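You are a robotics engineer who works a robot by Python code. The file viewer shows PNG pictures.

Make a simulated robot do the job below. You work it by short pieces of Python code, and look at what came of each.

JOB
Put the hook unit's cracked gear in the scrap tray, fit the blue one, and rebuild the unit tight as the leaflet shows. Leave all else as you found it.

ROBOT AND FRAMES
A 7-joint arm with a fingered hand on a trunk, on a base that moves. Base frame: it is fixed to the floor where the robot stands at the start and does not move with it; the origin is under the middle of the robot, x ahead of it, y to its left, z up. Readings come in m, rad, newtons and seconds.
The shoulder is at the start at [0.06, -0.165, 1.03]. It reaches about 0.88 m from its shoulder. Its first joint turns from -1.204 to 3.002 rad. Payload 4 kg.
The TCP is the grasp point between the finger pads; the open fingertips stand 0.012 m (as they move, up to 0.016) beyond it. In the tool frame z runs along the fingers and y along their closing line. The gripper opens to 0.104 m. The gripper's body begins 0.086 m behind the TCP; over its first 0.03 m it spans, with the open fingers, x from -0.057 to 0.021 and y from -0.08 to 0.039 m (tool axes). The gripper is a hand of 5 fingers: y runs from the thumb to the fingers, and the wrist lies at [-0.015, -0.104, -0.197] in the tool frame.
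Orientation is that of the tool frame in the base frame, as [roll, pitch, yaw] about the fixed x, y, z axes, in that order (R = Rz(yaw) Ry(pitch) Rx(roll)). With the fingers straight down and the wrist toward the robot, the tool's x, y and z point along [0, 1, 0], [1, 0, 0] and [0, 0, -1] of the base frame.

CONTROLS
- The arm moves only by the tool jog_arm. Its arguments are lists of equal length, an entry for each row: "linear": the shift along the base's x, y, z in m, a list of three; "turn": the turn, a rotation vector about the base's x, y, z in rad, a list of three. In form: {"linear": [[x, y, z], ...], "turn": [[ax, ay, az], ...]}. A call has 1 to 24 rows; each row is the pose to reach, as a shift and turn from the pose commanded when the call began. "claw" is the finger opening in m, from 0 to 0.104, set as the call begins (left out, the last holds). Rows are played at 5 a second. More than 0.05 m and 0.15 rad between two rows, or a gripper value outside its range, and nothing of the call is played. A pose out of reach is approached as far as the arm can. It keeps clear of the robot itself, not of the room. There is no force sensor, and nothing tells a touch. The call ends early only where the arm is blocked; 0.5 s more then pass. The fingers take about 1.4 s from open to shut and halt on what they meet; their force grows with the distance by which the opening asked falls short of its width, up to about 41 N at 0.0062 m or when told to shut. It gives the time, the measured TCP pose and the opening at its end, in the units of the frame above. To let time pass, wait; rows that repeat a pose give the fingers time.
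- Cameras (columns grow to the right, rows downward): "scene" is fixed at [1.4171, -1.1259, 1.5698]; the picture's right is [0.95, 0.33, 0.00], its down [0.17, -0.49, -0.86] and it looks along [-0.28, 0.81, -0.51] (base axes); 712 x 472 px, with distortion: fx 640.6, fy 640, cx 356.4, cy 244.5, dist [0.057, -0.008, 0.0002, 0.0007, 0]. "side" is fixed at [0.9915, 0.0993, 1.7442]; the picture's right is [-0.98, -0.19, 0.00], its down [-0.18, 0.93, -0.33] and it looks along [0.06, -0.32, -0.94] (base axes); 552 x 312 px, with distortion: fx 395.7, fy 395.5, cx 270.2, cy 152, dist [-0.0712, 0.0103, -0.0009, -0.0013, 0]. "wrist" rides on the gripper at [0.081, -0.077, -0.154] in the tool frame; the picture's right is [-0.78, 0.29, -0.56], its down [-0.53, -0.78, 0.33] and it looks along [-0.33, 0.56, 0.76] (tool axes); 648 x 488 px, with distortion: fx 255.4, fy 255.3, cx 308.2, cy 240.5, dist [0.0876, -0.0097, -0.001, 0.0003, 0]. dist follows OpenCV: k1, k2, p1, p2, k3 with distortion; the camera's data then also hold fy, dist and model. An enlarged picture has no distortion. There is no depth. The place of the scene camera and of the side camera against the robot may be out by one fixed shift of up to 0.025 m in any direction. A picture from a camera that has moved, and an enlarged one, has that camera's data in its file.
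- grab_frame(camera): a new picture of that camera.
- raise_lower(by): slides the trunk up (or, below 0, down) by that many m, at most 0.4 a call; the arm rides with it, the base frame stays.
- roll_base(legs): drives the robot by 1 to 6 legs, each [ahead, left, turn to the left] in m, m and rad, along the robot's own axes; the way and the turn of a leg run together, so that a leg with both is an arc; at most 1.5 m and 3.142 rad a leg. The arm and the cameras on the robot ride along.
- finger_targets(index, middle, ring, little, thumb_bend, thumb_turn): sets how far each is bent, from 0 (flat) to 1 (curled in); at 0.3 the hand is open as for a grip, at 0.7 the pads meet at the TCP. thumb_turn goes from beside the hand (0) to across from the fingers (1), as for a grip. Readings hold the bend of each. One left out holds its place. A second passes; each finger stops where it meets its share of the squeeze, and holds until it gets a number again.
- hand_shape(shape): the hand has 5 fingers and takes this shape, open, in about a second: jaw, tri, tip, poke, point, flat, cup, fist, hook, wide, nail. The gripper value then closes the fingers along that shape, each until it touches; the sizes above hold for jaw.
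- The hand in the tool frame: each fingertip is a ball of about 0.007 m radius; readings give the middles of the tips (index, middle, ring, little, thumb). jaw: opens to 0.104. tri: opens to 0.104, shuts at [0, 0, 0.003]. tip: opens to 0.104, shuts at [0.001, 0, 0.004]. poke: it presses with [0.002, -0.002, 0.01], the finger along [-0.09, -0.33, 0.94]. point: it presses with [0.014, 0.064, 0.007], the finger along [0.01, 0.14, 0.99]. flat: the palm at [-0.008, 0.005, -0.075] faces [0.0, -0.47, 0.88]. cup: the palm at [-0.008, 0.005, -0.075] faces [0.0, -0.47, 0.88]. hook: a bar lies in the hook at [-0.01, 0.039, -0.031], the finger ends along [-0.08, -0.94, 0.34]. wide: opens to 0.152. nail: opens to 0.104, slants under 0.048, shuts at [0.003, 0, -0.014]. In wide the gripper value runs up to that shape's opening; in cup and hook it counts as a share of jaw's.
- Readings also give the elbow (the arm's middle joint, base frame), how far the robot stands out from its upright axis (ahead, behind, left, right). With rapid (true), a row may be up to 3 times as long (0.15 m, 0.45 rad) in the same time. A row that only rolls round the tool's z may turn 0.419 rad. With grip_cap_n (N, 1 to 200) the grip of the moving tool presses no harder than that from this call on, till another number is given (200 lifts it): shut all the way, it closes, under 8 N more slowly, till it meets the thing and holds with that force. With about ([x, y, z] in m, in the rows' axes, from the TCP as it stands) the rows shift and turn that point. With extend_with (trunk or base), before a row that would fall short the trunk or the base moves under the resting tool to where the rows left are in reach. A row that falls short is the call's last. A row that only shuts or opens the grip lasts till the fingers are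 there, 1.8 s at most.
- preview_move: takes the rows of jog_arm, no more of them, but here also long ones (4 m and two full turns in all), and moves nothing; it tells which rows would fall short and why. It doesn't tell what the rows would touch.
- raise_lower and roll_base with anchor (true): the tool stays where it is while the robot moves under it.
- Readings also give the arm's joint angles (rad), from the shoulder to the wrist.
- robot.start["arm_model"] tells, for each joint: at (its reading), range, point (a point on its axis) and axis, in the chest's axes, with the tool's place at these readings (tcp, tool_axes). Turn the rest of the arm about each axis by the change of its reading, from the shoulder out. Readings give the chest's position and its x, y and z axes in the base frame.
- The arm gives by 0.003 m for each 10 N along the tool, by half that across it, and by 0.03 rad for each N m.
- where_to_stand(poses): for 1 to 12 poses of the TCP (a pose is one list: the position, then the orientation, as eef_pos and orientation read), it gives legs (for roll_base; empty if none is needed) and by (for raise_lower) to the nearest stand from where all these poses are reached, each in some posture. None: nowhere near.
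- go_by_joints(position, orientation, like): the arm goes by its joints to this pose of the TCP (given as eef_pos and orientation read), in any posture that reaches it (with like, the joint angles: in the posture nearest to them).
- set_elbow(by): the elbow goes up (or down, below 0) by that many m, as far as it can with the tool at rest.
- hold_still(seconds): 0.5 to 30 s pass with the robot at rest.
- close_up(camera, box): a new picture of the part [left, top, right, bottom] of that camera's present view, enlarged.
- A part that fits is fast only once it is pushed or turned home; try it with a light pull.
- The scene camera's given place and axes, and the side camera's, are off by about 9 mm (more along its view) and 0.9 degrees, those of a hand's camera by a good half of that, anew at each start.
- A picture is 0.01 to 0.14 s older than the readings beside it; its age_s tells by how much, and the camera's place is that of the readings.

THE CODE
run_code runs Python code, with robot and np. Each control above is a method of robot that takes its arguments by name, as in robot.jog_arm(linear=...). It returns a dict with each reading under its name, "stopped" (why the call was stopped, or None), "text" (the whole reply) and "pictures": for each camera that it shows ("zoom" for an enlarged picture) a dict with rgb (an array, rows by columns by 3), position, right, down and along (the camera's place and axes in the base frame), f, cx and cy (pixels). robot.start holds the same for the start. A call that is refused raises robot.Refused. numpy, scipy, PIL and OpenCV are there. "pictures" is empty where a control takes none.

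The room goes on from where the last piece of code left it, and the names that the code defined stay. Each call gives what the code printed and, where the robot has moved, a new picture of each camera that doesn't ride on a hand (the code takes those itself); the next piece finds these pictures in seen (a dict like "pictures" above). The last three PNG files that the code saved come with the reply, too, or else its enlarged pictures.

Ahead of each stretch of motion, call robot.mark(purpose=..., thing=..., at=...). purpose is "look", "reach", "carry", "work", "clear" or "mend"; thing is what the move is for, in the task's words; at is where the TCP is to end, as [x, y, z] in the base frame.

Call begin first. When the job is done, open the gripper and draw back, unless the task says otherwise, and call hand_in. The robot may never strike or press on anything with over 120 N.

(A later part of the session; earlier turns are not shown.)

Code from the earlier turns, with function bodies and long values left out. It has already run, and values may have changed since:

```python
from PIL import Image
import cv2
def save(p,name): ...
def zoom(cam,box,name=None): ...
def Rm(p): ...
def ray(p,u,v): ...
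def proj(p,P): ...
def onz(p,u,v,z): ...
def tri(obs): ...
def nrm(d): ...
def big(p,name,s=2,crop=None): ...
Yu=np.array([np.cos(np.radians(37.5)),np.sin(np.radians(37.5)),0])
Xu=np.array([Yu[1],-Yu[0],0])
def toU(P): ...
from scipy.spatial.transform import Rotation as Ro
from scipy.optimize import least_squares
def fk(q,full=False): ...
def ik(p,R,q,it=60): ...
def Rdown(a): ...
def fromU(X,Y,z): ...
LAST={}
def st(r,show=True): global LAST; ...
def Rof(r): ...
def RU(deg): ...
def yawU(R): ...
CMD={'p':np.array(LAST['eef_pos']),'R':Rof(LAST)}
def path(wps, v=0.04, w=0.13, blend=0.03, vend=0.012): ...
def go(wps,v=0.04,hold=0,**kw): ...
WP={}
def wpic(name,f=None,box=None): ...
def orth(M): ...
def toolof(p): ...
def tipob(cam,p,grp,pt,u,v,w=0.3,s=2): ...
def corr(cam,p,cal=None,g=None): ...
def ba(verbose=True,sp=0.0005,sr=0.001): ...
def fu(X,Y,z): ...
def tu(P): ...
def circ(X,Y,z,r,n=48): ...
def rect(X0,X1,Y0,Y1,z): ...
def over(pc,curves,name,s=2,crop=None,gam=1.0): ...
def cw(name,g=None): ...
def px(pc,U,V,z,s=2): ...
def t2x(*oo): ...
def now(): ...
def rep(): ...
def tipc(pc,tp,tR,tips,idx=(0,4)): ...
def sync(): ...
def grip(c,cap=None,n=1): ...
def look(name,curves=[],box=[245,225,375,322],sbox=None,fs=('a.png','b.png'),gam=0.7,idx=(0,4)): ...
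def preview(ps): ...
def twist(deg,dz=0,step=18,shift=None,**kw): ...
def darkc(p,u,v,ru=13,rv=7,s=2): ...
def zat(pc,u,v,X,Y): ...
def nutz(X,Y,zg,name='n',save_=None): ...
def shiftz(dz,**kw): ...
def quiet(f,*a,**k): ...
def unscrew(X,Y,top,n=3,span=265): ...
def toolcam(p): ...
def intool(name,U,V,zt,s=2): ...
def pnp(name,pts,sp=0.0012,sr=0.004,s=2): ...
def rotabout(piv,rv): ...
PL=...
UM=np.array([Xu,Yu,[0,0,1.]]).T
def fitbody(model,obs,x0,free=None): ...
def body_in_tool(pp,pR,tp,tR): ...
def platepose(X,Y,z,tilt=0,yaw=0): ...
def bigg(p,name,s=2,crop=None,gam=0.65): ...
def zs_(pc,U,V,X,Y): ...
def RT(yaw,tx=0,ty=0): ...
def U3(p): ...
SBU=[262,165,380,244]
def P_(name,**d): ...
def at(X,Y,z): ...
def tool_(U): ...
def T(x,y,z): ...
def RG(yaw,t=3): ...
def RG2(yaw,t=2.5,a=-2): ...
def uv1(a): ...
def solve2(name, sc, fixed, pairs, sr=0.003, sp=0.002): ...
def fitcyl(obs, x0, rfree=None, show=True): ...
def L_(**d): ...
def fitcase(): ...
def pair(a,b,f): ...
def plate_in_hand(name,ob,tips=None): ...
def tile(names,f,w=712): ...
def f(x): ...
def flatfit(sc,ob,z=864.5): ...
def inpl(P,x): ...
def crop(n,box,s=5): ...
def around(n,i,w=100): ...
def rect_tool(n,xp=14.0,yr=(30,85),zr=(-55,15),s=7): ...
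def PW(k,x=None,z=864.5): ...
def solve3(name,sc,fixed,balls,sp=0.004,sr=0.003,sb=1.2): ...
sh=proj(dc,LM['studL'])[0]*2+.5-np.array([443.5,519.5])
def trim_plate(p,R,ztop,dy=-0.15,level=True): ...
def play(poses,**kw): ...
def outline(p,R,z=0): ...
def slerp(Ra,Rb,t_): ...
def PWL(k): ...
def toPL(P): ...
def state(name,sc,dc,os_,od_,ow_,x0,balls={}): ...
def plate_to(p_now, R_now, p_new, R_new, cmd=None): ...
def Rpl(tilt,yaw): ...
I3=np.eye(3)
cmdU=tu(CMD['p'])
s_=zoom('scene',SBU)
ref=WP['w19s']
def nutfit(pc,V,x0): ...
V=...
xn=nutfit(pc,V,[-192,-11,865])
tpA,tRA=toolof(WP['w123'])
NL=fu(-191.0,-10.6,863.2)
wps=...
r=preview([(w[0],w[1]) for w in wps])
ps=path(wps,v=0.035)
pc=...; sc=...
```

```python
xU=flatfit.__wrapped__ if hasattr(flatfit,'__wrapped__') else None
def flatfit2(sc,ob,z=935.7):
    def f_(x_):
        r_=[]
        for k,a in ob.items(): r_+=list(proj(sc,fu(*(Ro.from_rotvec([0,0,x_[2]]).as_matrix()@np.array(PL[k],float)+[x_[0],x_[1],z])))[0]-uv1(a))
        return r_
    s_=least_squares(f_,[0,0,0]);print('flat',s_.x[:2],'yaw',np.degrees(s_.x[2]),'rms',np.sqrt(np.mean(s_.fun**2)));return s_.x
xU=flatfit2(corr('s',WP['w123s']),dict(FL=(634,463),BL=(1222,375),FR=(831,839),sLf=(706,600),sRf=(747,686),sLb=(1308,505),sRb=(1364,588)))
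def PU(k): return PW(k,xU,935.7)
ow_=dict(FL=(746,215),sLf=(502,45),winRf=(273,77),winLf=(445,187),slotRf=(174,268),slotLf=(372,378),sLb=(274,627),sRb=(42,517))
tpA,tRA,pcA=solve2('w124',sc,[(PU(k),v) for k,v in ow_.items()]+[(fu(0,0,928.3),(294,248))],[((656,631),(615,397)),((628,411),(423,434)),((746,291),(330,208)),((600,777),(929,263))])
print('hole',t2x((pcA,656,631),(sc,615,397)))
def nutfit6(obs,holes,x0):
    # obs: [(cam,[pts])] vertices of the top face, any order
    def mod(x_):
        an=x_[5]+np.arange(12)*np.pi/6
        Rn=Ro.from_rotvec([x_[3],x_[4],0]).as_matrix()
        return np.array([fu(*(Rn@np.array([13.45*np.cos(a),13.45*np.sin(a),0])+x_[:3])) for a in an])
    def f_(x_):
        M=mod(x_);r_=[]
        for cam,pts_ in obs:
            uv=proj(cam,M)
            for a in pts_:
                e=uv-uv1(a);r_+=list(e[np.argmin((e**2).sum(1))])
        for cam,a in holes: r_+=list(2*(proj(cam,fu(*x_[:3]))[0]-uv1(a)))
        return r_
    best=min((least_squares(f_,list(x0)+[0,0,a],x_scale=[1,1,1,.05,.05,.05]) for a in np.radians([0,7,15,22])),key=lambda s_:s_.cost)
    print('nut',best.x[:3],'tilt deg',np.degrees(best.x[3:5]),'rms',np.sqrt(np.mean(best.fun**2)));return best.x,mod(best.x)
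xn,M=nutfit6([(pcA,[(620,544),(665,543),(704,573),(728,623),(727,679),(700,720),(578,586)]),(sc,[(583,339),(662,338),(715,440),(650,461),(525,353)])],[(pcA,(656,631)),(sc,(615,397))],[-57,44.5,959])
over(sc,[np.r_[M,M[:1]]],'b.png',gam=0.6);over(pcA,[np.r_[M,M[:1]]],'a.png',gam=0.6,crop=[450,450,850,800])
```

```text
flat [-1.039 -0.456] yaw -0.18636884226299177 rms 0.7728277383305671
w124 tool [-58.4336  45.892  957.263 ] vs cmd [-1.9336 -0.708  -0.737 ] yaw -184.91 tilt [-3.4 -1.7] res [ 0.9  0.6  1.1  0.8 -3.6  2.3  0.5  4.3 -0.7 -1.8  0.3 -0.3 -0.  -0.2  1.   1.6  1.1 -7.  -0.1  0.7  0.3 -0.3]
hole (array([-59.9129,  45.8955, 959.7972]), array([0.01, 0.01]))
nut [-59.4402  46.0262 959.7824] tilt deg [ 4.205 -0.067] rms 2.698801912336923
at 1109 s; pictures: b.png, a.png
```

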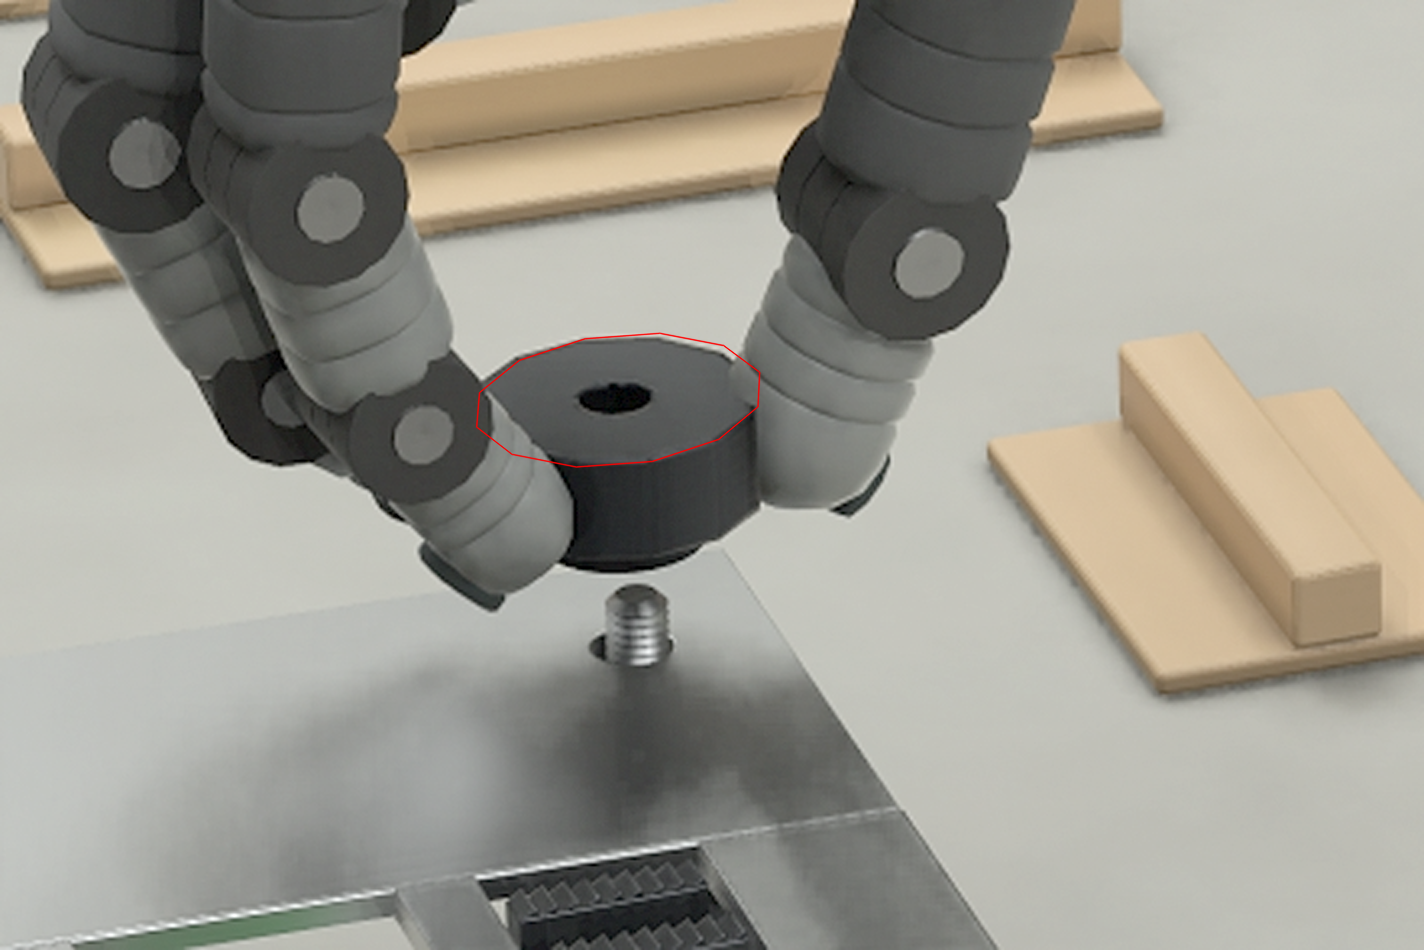

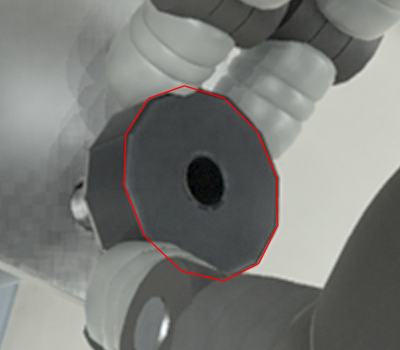

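```python
def bright(p,crop,f,s=4,hi=110):
    im=np.clip(p['rgb'].astype(np.float32)/hi,0,1)**0.7*255
    im=cv2.resize(im.astype(np.uint8),None,fx=s,fy=s,interpolation=cv2.INTER_CUBIC)
    k=s//2;Image.fromarray(im[crop[1]*k:crop[3]*k,crop[0]*k:crop[2]*k]).save(f)
s_=zoom('scene',[305,165,365,205]);bright(s_,[440,300,840,700],'a.png',s=6,hi=90)
p_=wpic('w124b',box=[270,250,380,333]);over(cw('w124b'),[],'b.png',gam=0.55)
print('plate hL by side',px(corr('d',WP['d121']),*(np.array([444.5,522])+sh),935.9))
d=zoom('side',[262,214,354,284]);WP['d124']=d;over(corr('d',d),outline(np.array([-0.3,-0.4,935.7]),I3),'c.png',gam=0.7)
```

```text
plate hL by side [-56.421   45.7951 935.9   ]
at 1109 s; pictures: a.png, b.png, c.png
```

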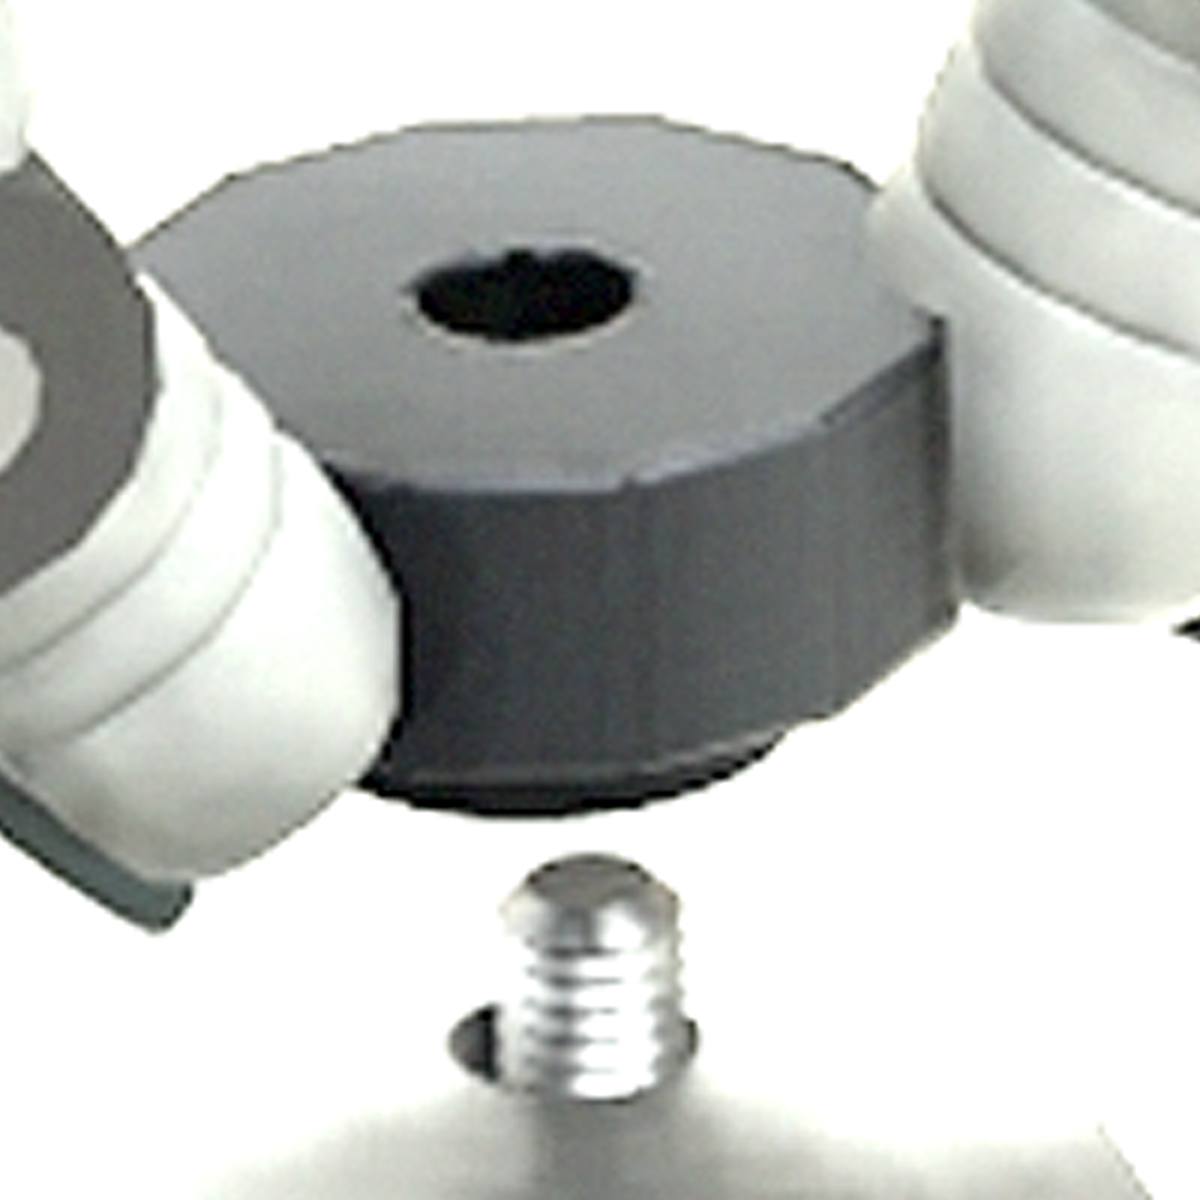

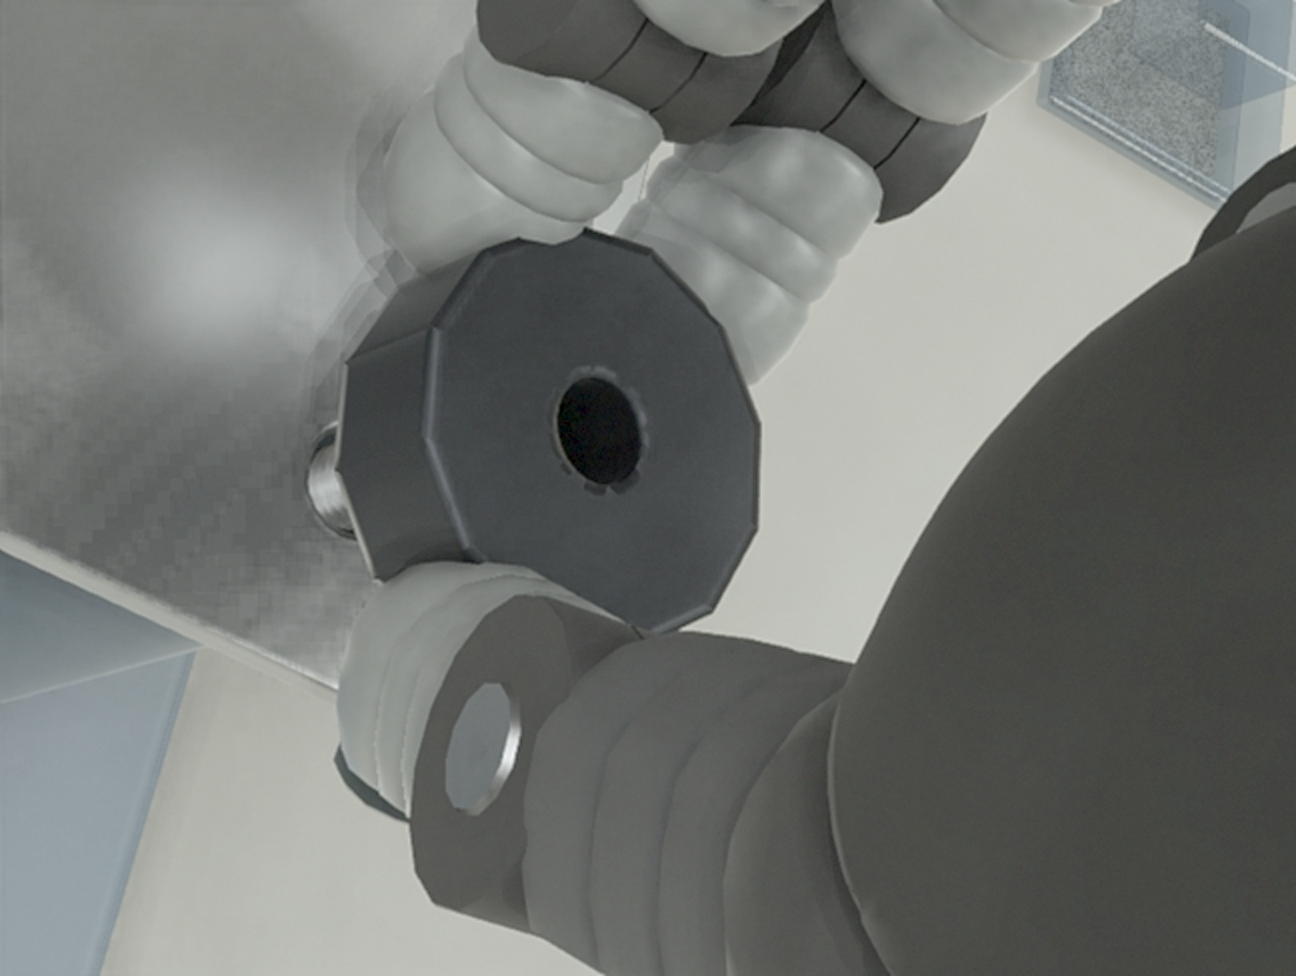

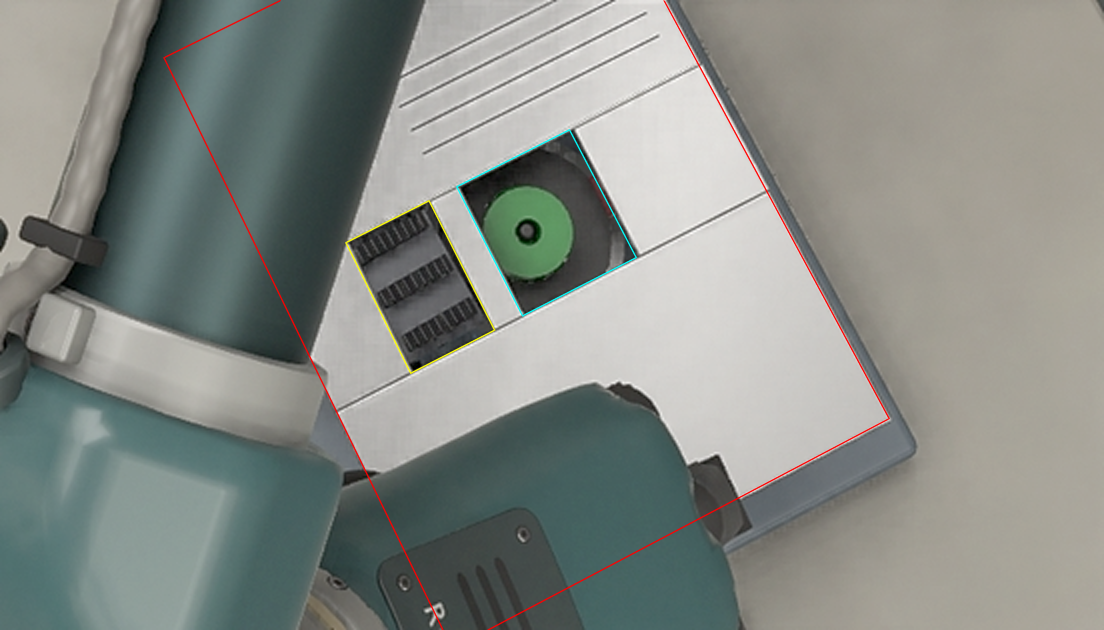

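```python
xU=np.array([-0.45,-0.45,np.radians(-0.1)])
PL['winLf']=(-16.2,-17.9,0);PL['winRf']=(16.2,-17.9,0)
def PU(k): return PW(k,xU,935.85)
tpA,tRA,pcA=solve2('w124',sc,[(PU(k),v) for k,v in ow_.items()],[((656,631),(615,397)),((628,411),(423,434)),((746,291),(330,208)),((600,777),(929,263))])
def camlike(name,tp_,tR_):
    tp0,tR0=toolof(WP[name]);g_=np.r_[tp_-tp0,Ro.from_matrix(tR_@tR0.T).as_rotvec()];return corr('w',WP[name],g=g_)
pcB=camlike('w124b',tpA,tRA)
def nutfit7(top,bot,holes,x0):
    def mod(x_,dz):
        an=x_[5]+np.arange(12)*np.pi/6;Rn=Ro.from_rotvec([x_[3],x_[4],0]).as_matrix()
        return np.array([fu(*(Rn@np.array([x_[6]*np.cos(a),x_[6]*np.sin(a),dz])+x_[:3])) for a in an])
    def f_(x_):
        r_=[]
        for obs,dz in ((top,-0.25),(bot,-x_[7])):
            M=mod(x_,dz)
            for cam,pts_ in obs:
                uv=proj(cam,M)
                for a in pts_:
                    e=uv-uv1(a);r_+=list(e[np.argmin((e**2).sum(1))])
        for cam,a in holes: r_+=list(1.5*(proj(cam,fu(*x_[:3]))[0]-uv1(a)))
        return r_+[(x_[6]-13.4)*10,(x_[7]-10.5)*1]
    best=min((least_squares(f_,list(x0)+[0,0,a,13.4,10.5],x_scale=[1,1,1,.05,.05,.05,1,1]) for a in np.radians([0,7,15,22])),key=lambda s_:s_.cost)
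    x_=best.x;Rn=Ro.from_rotvec([x_[3],x_[4],0]).as_matrix()
    print('nut top',x_[:3],'tilt deg',np.degrees(x_[3:5]),'r,h',x_[6:],'bottom',x_[:3]+Rn@[0,0,-14.4],'rms',np.sqrt(np.mean(best.fun**2)));return x_
def c6(L_): return [(440+(u+.5)/3-.5,300+(v+.5)/3-.5) for u,v in L_]
xn=nutfit7([(sc,c6([(228,178),(420,125),(655,117),(848,160),(948,325),(825,425),(628,485)])),(pcB,[(650,250),(722,325),(761,425),(758,528),(714,612),(470,555),(425,440),(430,330),(482,252)])],
 [(sc,c6([(640,778),(838,714),(958,614)])),(pcB,[(345,364),(337,468),(375,580)])],[(sc,c6([(525,293)])[0]),(pcB,(600,430))],[-59,45.8,959.8])
print('stud top by scene',px(sc,*c6([(591,882)])[0],941.3))
```

```text
w124 tool [-57.8998  45.9449 957.6726] vs cmd [-1.3998 -0.6551 -0.3274] yaw -184.83 tilt [-3.8 -0.7] res [ 0.5  0.3  0.9  0.6 -2.4 -0.1  1.2  1.8 -0.7 -2.   0.  -0.6 -0.3 -0.7  1.   1.2 -0.2  0.4  0.2 -0.5]
nut top [-59.6231  45.759  959.8941] tilt deg [ 1.474  -0.5994] r,h [13.483   9.9447] bottom [-59.4725  46.1294 945.4997] rms 0.8306521169009276
stud top by scene [-56.2345  46.3248 941.3   ]
at 1109 s; pictures: none, as the robot has not moved
```

```python
Qn=Ro.from_rotvec(-Xu*np.radians(1.2)+Yu*np.radians(0.4)).as_matrix()
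bot=np.array([-59.47,46.13,945.5]);tcpT=tu(tpA)
tn=np.array([-56.05,46.2,942.4])+UM.T@Qn@UM@(tcpT-bot)
dlt=tn-tcpT;print(dlt);assert np.linalg.norm(dlt)<7
w1=(CMD['p']+UM@dlt/1000,Qn@CMD['R'])
go([w1],v=0.003)
pc,sc=look('w125',[],box=[200,170,440,351],sbox=[305,165,365,205],idx=())
print(np.array(LAST['fingertips'])[[0,1,4]]*1000)
```

```text
[ 3.5049  0.3248 -3.1101]
t 1109.3 stopped None pos [0.9549 0.0717 0.9541] U [-0.0538  0.0482  0.9541] rpy [ 3.117  0.011 -1.002] gap 0.0176
   err mm [ 0.4814  1.3986 -0.7899] rot mrad [3.271  5.7881 1.6445] yaw -184.9 q [1.499, 0.316, -1.707, 1.073, 2.089, -1.843, -2.281]
w125 tool U [-53.3865  46.4418 953.1564] yaw -184.77 tilt mrad [-12.5272 -24.216 ]
[[  8.9  13.8   4.1]
 [ -9.6  17.5   3.8]
 [ -1.3 -15.1   2.3]]
at 1109 s; pictures: scene, side, a.png, b.png
```

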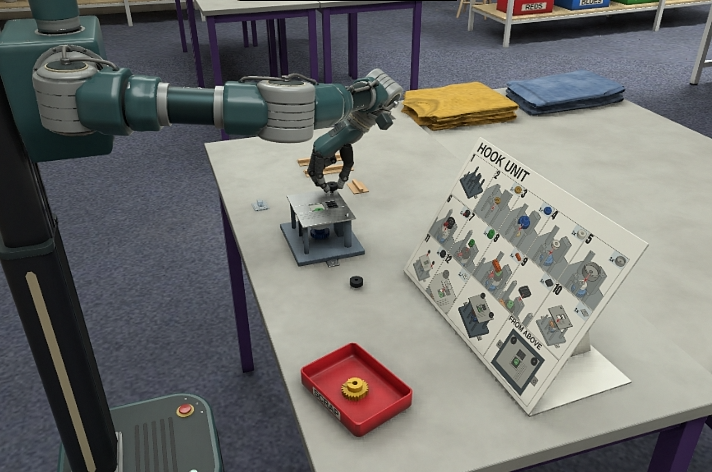

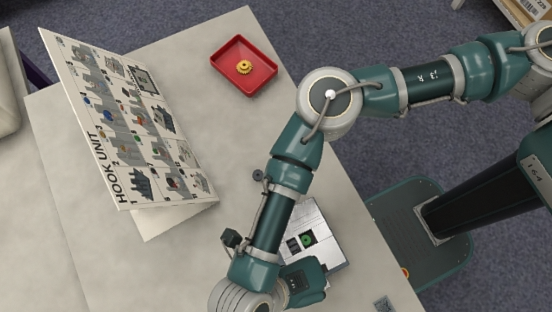

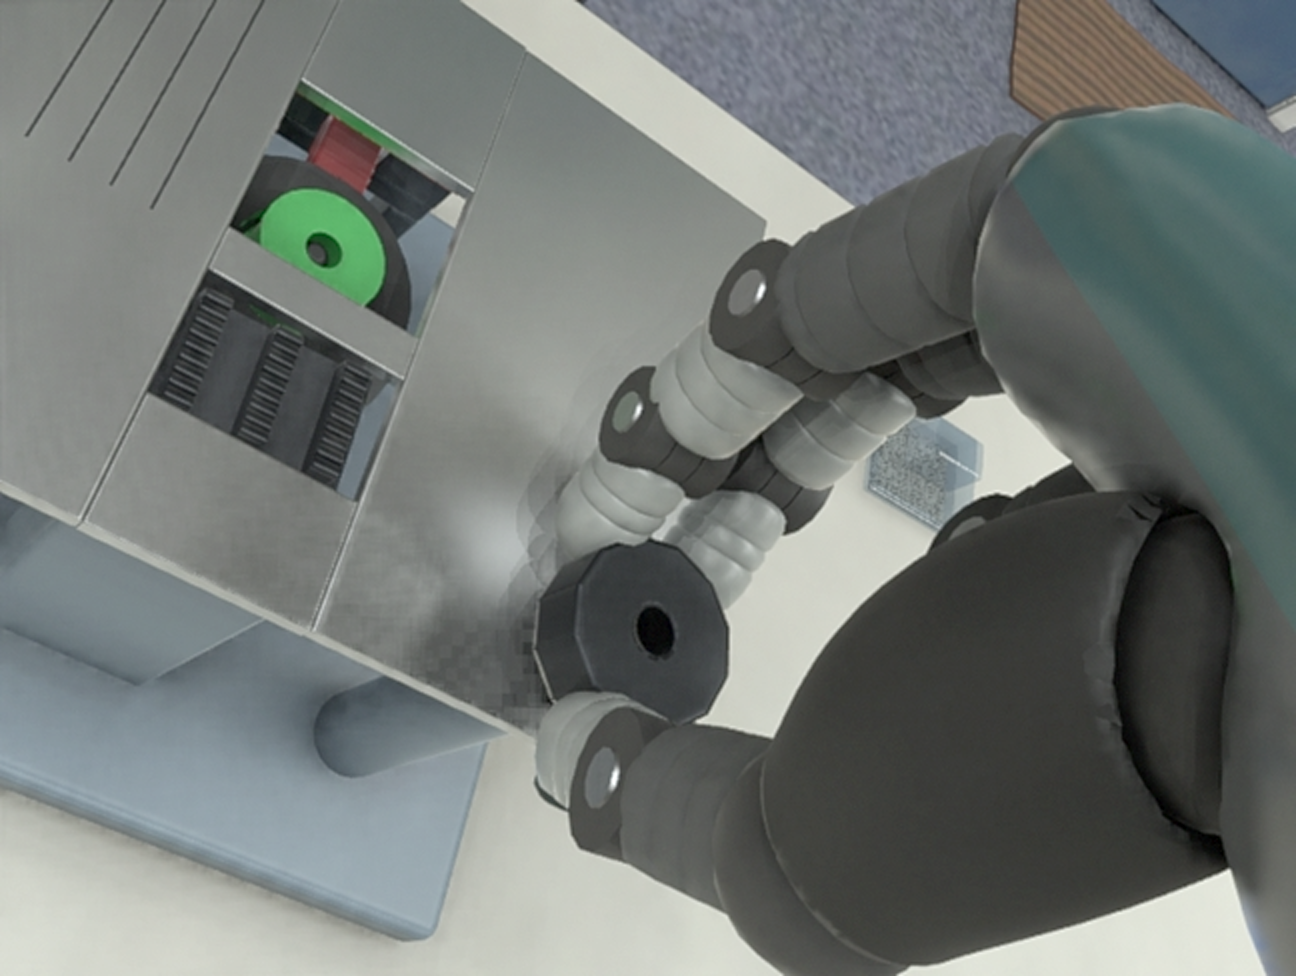

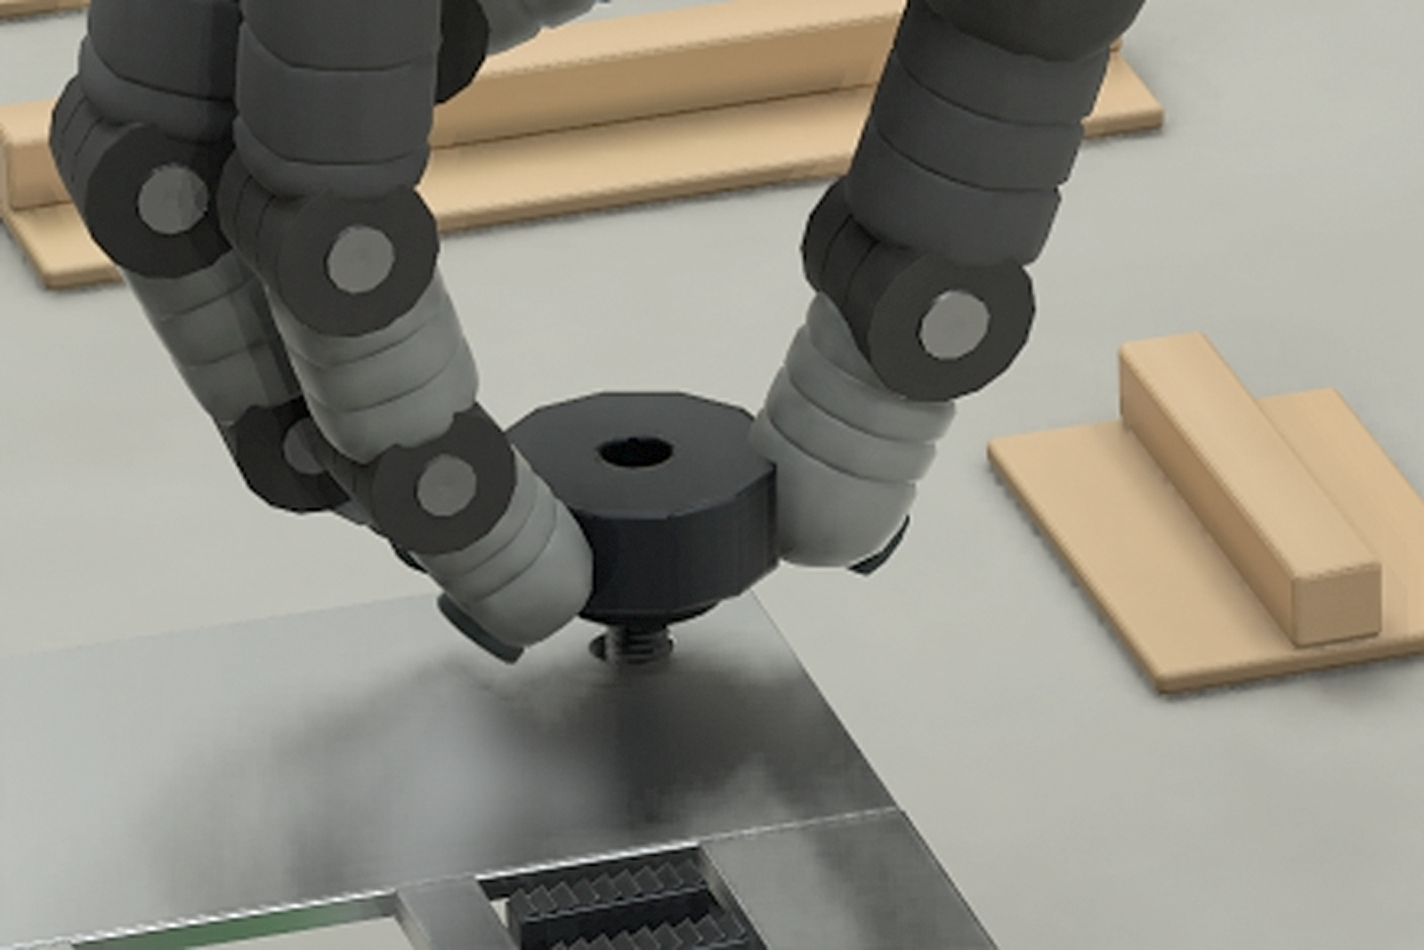

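```python
ow_=dict(FL=(766,222),sLf=(526,49),winRf=(303,79),winLf=(474,190),slotRf=(208,268),slotLf=(402,378),sLb=(313,628),sRb=(80,521))
tpA,tRA,pcA=solve2('w125',sc,[(PU(k),v) for k,v in ow_.items()],[((656,631),(635.5,451)),((628,411),(446,485)),((746,291),(360,259)),((601,777),(955,324))])
print('hole',t2x((pcA,656,631),(sc,635.5,451)),tu(CMD['p']))
```

```text
w125 tool [-54.1889  46.494  953.6211] vs cmd [-1.1939 -0.4309 -1.2689] yaw -184.8 tilt [-13.6 -22.6] res [ 0.5 -0.9  0.6  0.9 -2.9 -0.5  0.   1.7 -0.8 -1.7  2.1  1.1 -0.9  0.9  1.7 -1.3 -0.2  0.3  0.2  0.2]
hole (array([-55.6871,  46.5106, 956.1162]), array([0.02, 0.02])) [-52.9951  46.9248 954.8899]
at 1109 s; pictures: none, as the robot has not moved
```

```python
def stroke(A0,A1,off,deg,dz,step=20.5,z0=None,**kw):
    # turn about the vertical through A (CMD frame, mm); off = axis - TCP in U at the start
    n_=int(np.ceil(abs(deg)/step));R0_=CMD['R'].copy();z0=CMD['p'][2]*1000 if z0 is None else z0;rows_=[]
    for t_ in np.arange(1,n_+1)/n_:
        Rz=Ro.from_rotvec([0,0,np.radians(deg)*t_]).as_matrix();A_=np.array(A0)+(np.array(A1)-np.array(A0))*min(1,2*t_)
        xy=A_-(Rz@np.r_[off,0])[:2];rows_.append((fu(xy[0],xy[1],z0+dz*t_),Rz@R0_))
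    assert np.linalg.norm(rows_[0][0]-CMD['p'])<0.005
    return play(rows_,**kw)
robot.mark(purpose='work',thing='left thumb nut',at=[float(a) for a in fu(-54.3,46.5,949)])
cmdU=tu(CMD['p'])
play([(fu(*(cmdU+[-0.3,-0.25,-1.2])),CMD['R'].copy()),(fu(*(cmdU+[-0.3,-0.25,-2.4])),CMD['R'].copy())])
zL=nutz(-56.05,46.2,954.5)
s_=zoom('scene',[305,165,365,205]);over(corr('s',s_),[],'a.png',gam=0.7)
```

```text
t 1110.4 stopped None pos [0.9539 0.0718 0.9521] U [-0.0545  0.0474  0.9521] rpy [ 3.117  0.009 -1.   ] gap 0.0171
   err mm [-0.1377  1.4128 -0.3899] rot mrad [1.5803 4.7138 3.6414] yaw -184.8 q [1.496, 0.314, -1.707, 1.073, 2.086, -1.84, -2.281]
nut top [-56.0849  46.0757 954.2673]
at 1110 s; pictures: scene, side, a.png
```

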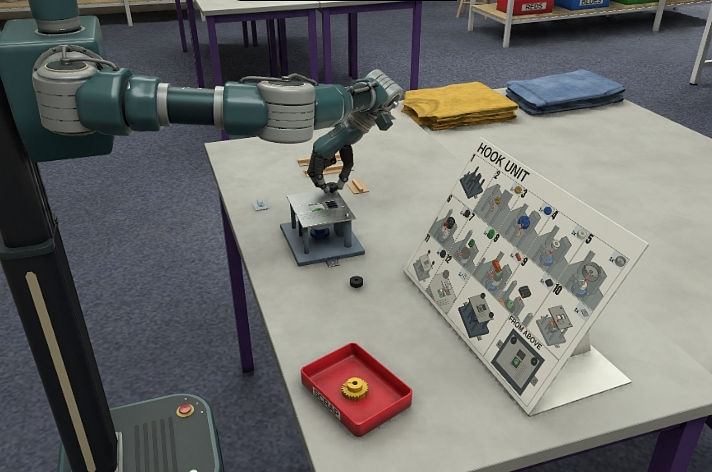

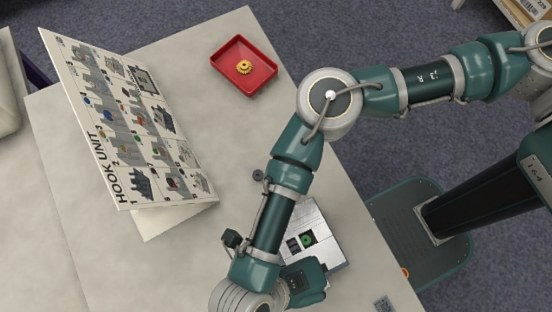

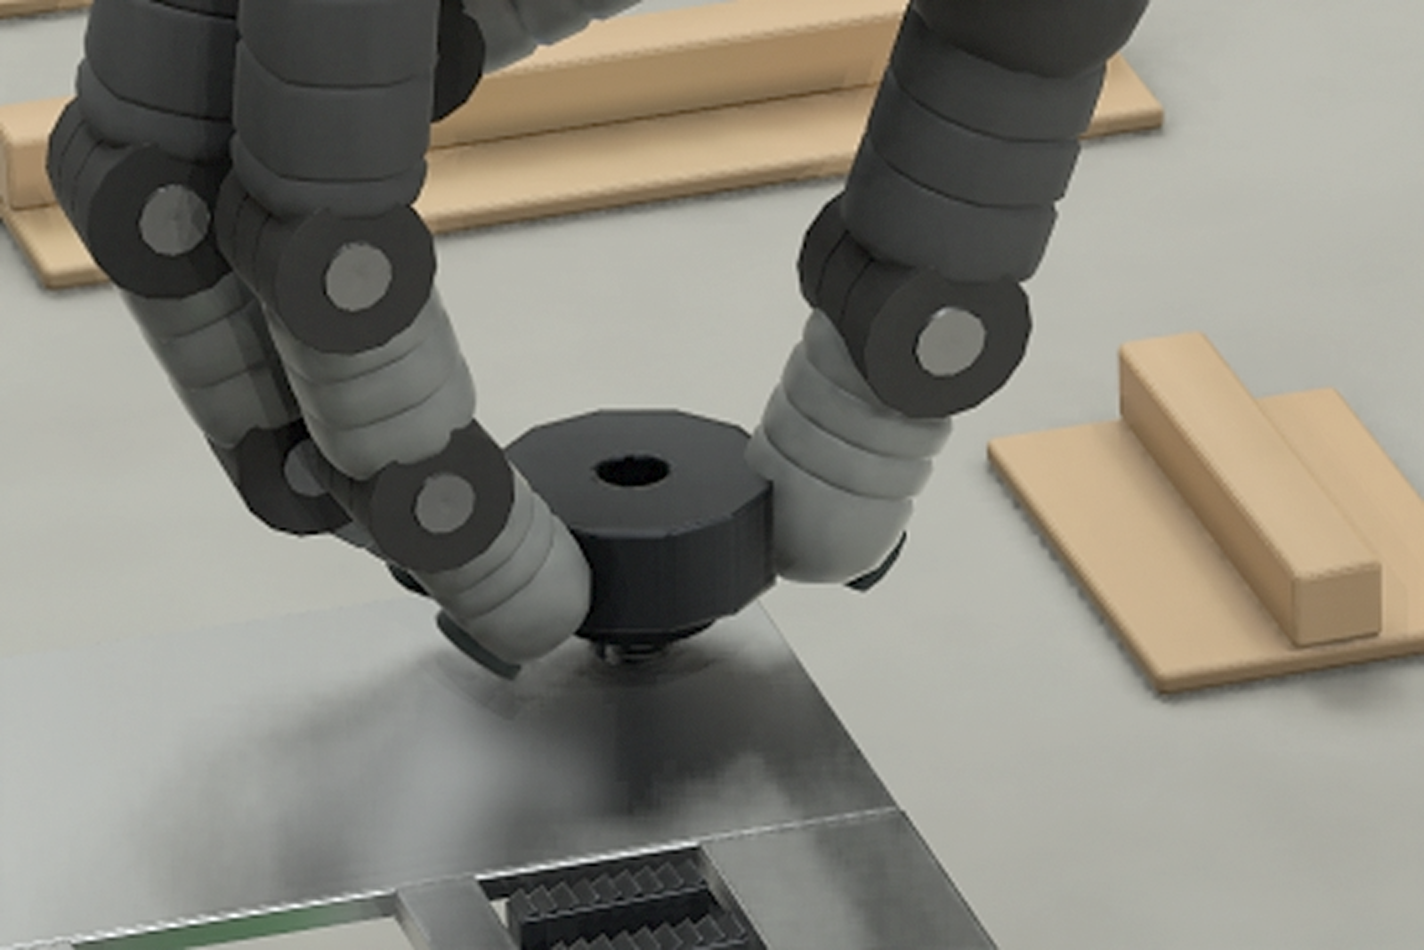

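```python
cmdU=tu(CMD['p'])
stroke(cmdU[:2]+[-1.5,0],[-54.1,46.3],[-1.5,0],-265,-1.9)
print(np.array(LAST['fingertips'])[[0,1,4]]*1000)
pc,sc=look('w126',outline(np.r_[xU[:2],935.85],I3),box=[200,170,440,351],sbox=[305,165,365,205],idx=())
```

```text
t 1113.7 stopped None pos [0.9545 0.0737 0.9498] U [-0.0556  0.0491  0.9498] rpy [3.115 0.002 0.661] gap 0.0171
   err mm [ 0.1438  1.889  -0.7899] rot mrad [-2.1389 -5.606   6.5748] yaw -89.6 q [1.497, 0.271, -1.724, 1.524, 1.285, -2.033, 2.787]
[[  8.8  12.7   3.3]
 [ -8.2  16.3   2.7]
 [ -0.5 -17.6   3.5]]
w126 tool U [-55.5112  47.3827 951.7965] yaw -89.59 tilt mrad [25.6716 -2.9878]
at 1114 s; pictures: scene, side, a.png, b.png
```

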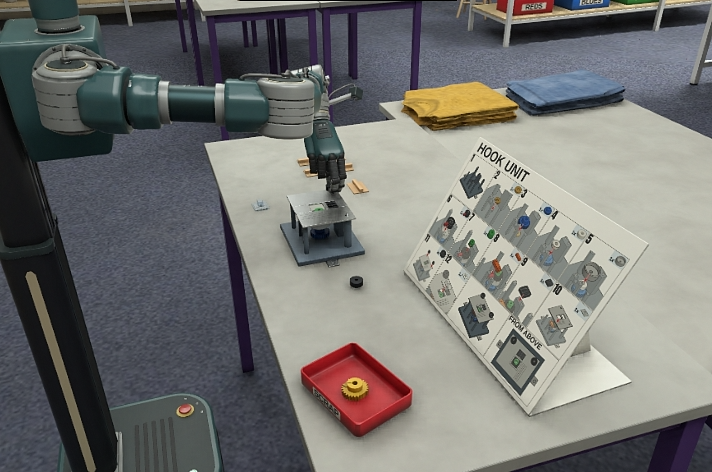

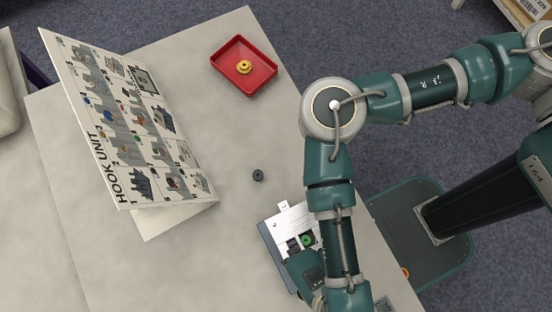

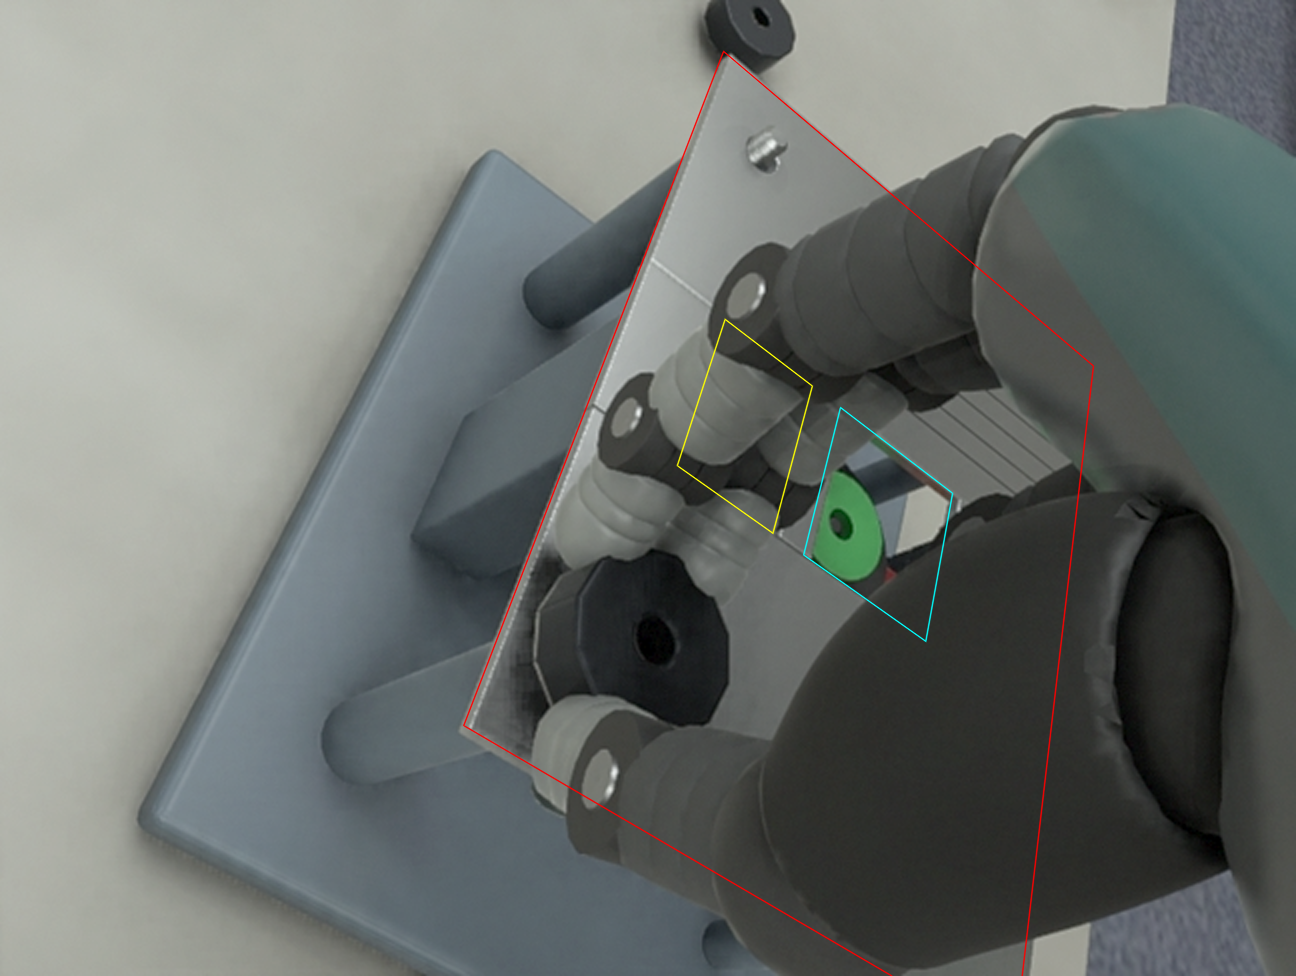

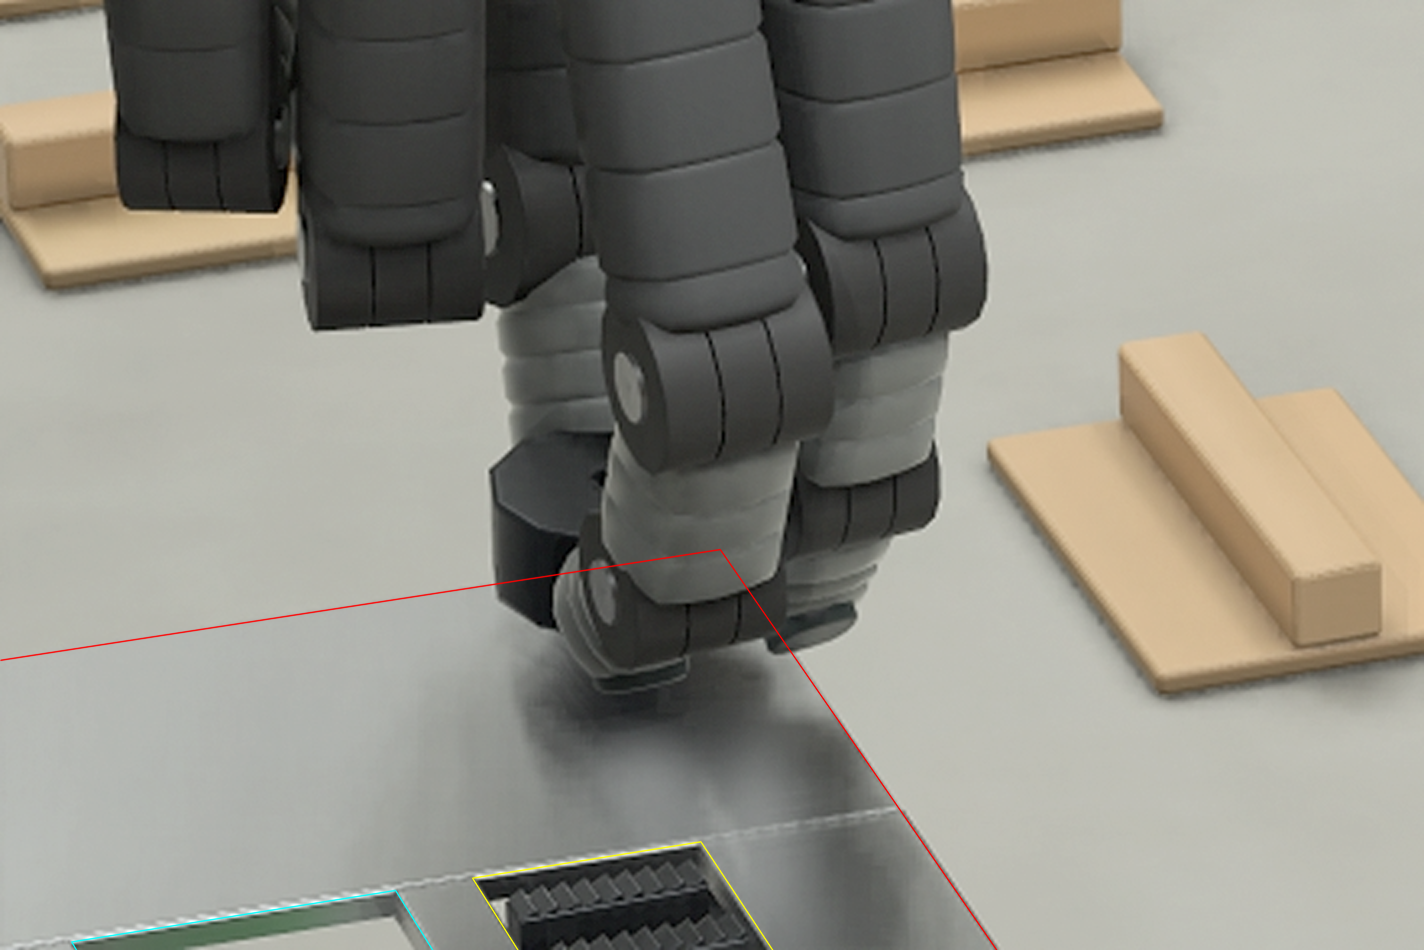

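```python
def windback(A175,ztop,claw=0.04):
    quiet(grip,claw)
    n_=13;p0_=CMD['p'].copy();p1_=fu(A175[0],A175[1],ztop-0.3);y0=yawU(CMD['R'])
    y0=y0 if y0>-135 else y0+360
    n_=int(np.ceil(abs(175-y0)/20.5));tilt=Ro.from_matrix(RU(y0).T@CMD['R']).as_rotvec();assert np.linalg.norm(tilt)<0.06 and np.linalg.norm(p1_-p0_)<0.006
    rows_=[(p0_+(p1_-p0_)*t_,RU(y0+(175-y0)*t_)@Ro.from_rotvec(tilt*(1-t_)).as_matrix()) for t_ in np.arange(1,n_+1)/n_]
    quiet(play,rows_)
def screw(S,A175,A90,top,n):
    for i_ in range(n):
        windback(A175,top)
        z_=nutz(*S,top)
        if abs(z_-top)>0.35: print('unexpected height',z_,top);return z_,False
        top=z_
        if top<951.0: return top,True
        quiet(grip,0.0,cap=20)
        quiet(stroke,A175,A90,[0,0],-265,-1.4)
        print('   tips',(np.array(LAST['fingertips'])[[0,1,4]]*1000).ravel())
        top-=265/360
    return top,None
AL175,AL90=(-54.8,46.65),(-55.4,47.0)
topL,flag=screw((-56.05,46.2),AL175,AL90,953.55,5)
print(topL,flag,LAST['time'])
pc,sc=look('w127',[],box=[245,225,375,322],sbox=[305,165,365,205],idx=())
```

```text
nut top [-56.0885  46.063  953.5269]
   tips [  9.1  15.2   2.9  -9.6  14.6   3.7  -0.7 -16.9   1.9]
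nut top [-56.093   46.0468 952.7963]
   tips [  8.9  16.6   4.2  -9.   14.5   3.3  -1.  -17.1   2.2]
nut top [-56.0908  46.0548 952.0642]
   tips [  8.8  14.7   3.6  -9.3  13.6   3.   -1.4 -18.    3.1]
nut top [-56.0952  46.039  951.3167]
   tips [  9.   13.7   4.7  -9.2  14.8   3.6  -0.2 -17.    2.2]
nut top [-56.0911  46.0535 950.5867]
950.5867024360256 True 1162.7
w127 tool U [-55.5194  46.3552 949.3309] yaw -184.79 tilt mrad [ 1.2841 -9.0308]
at 1163 s; pictures: scene, side, a.png, b.png
```

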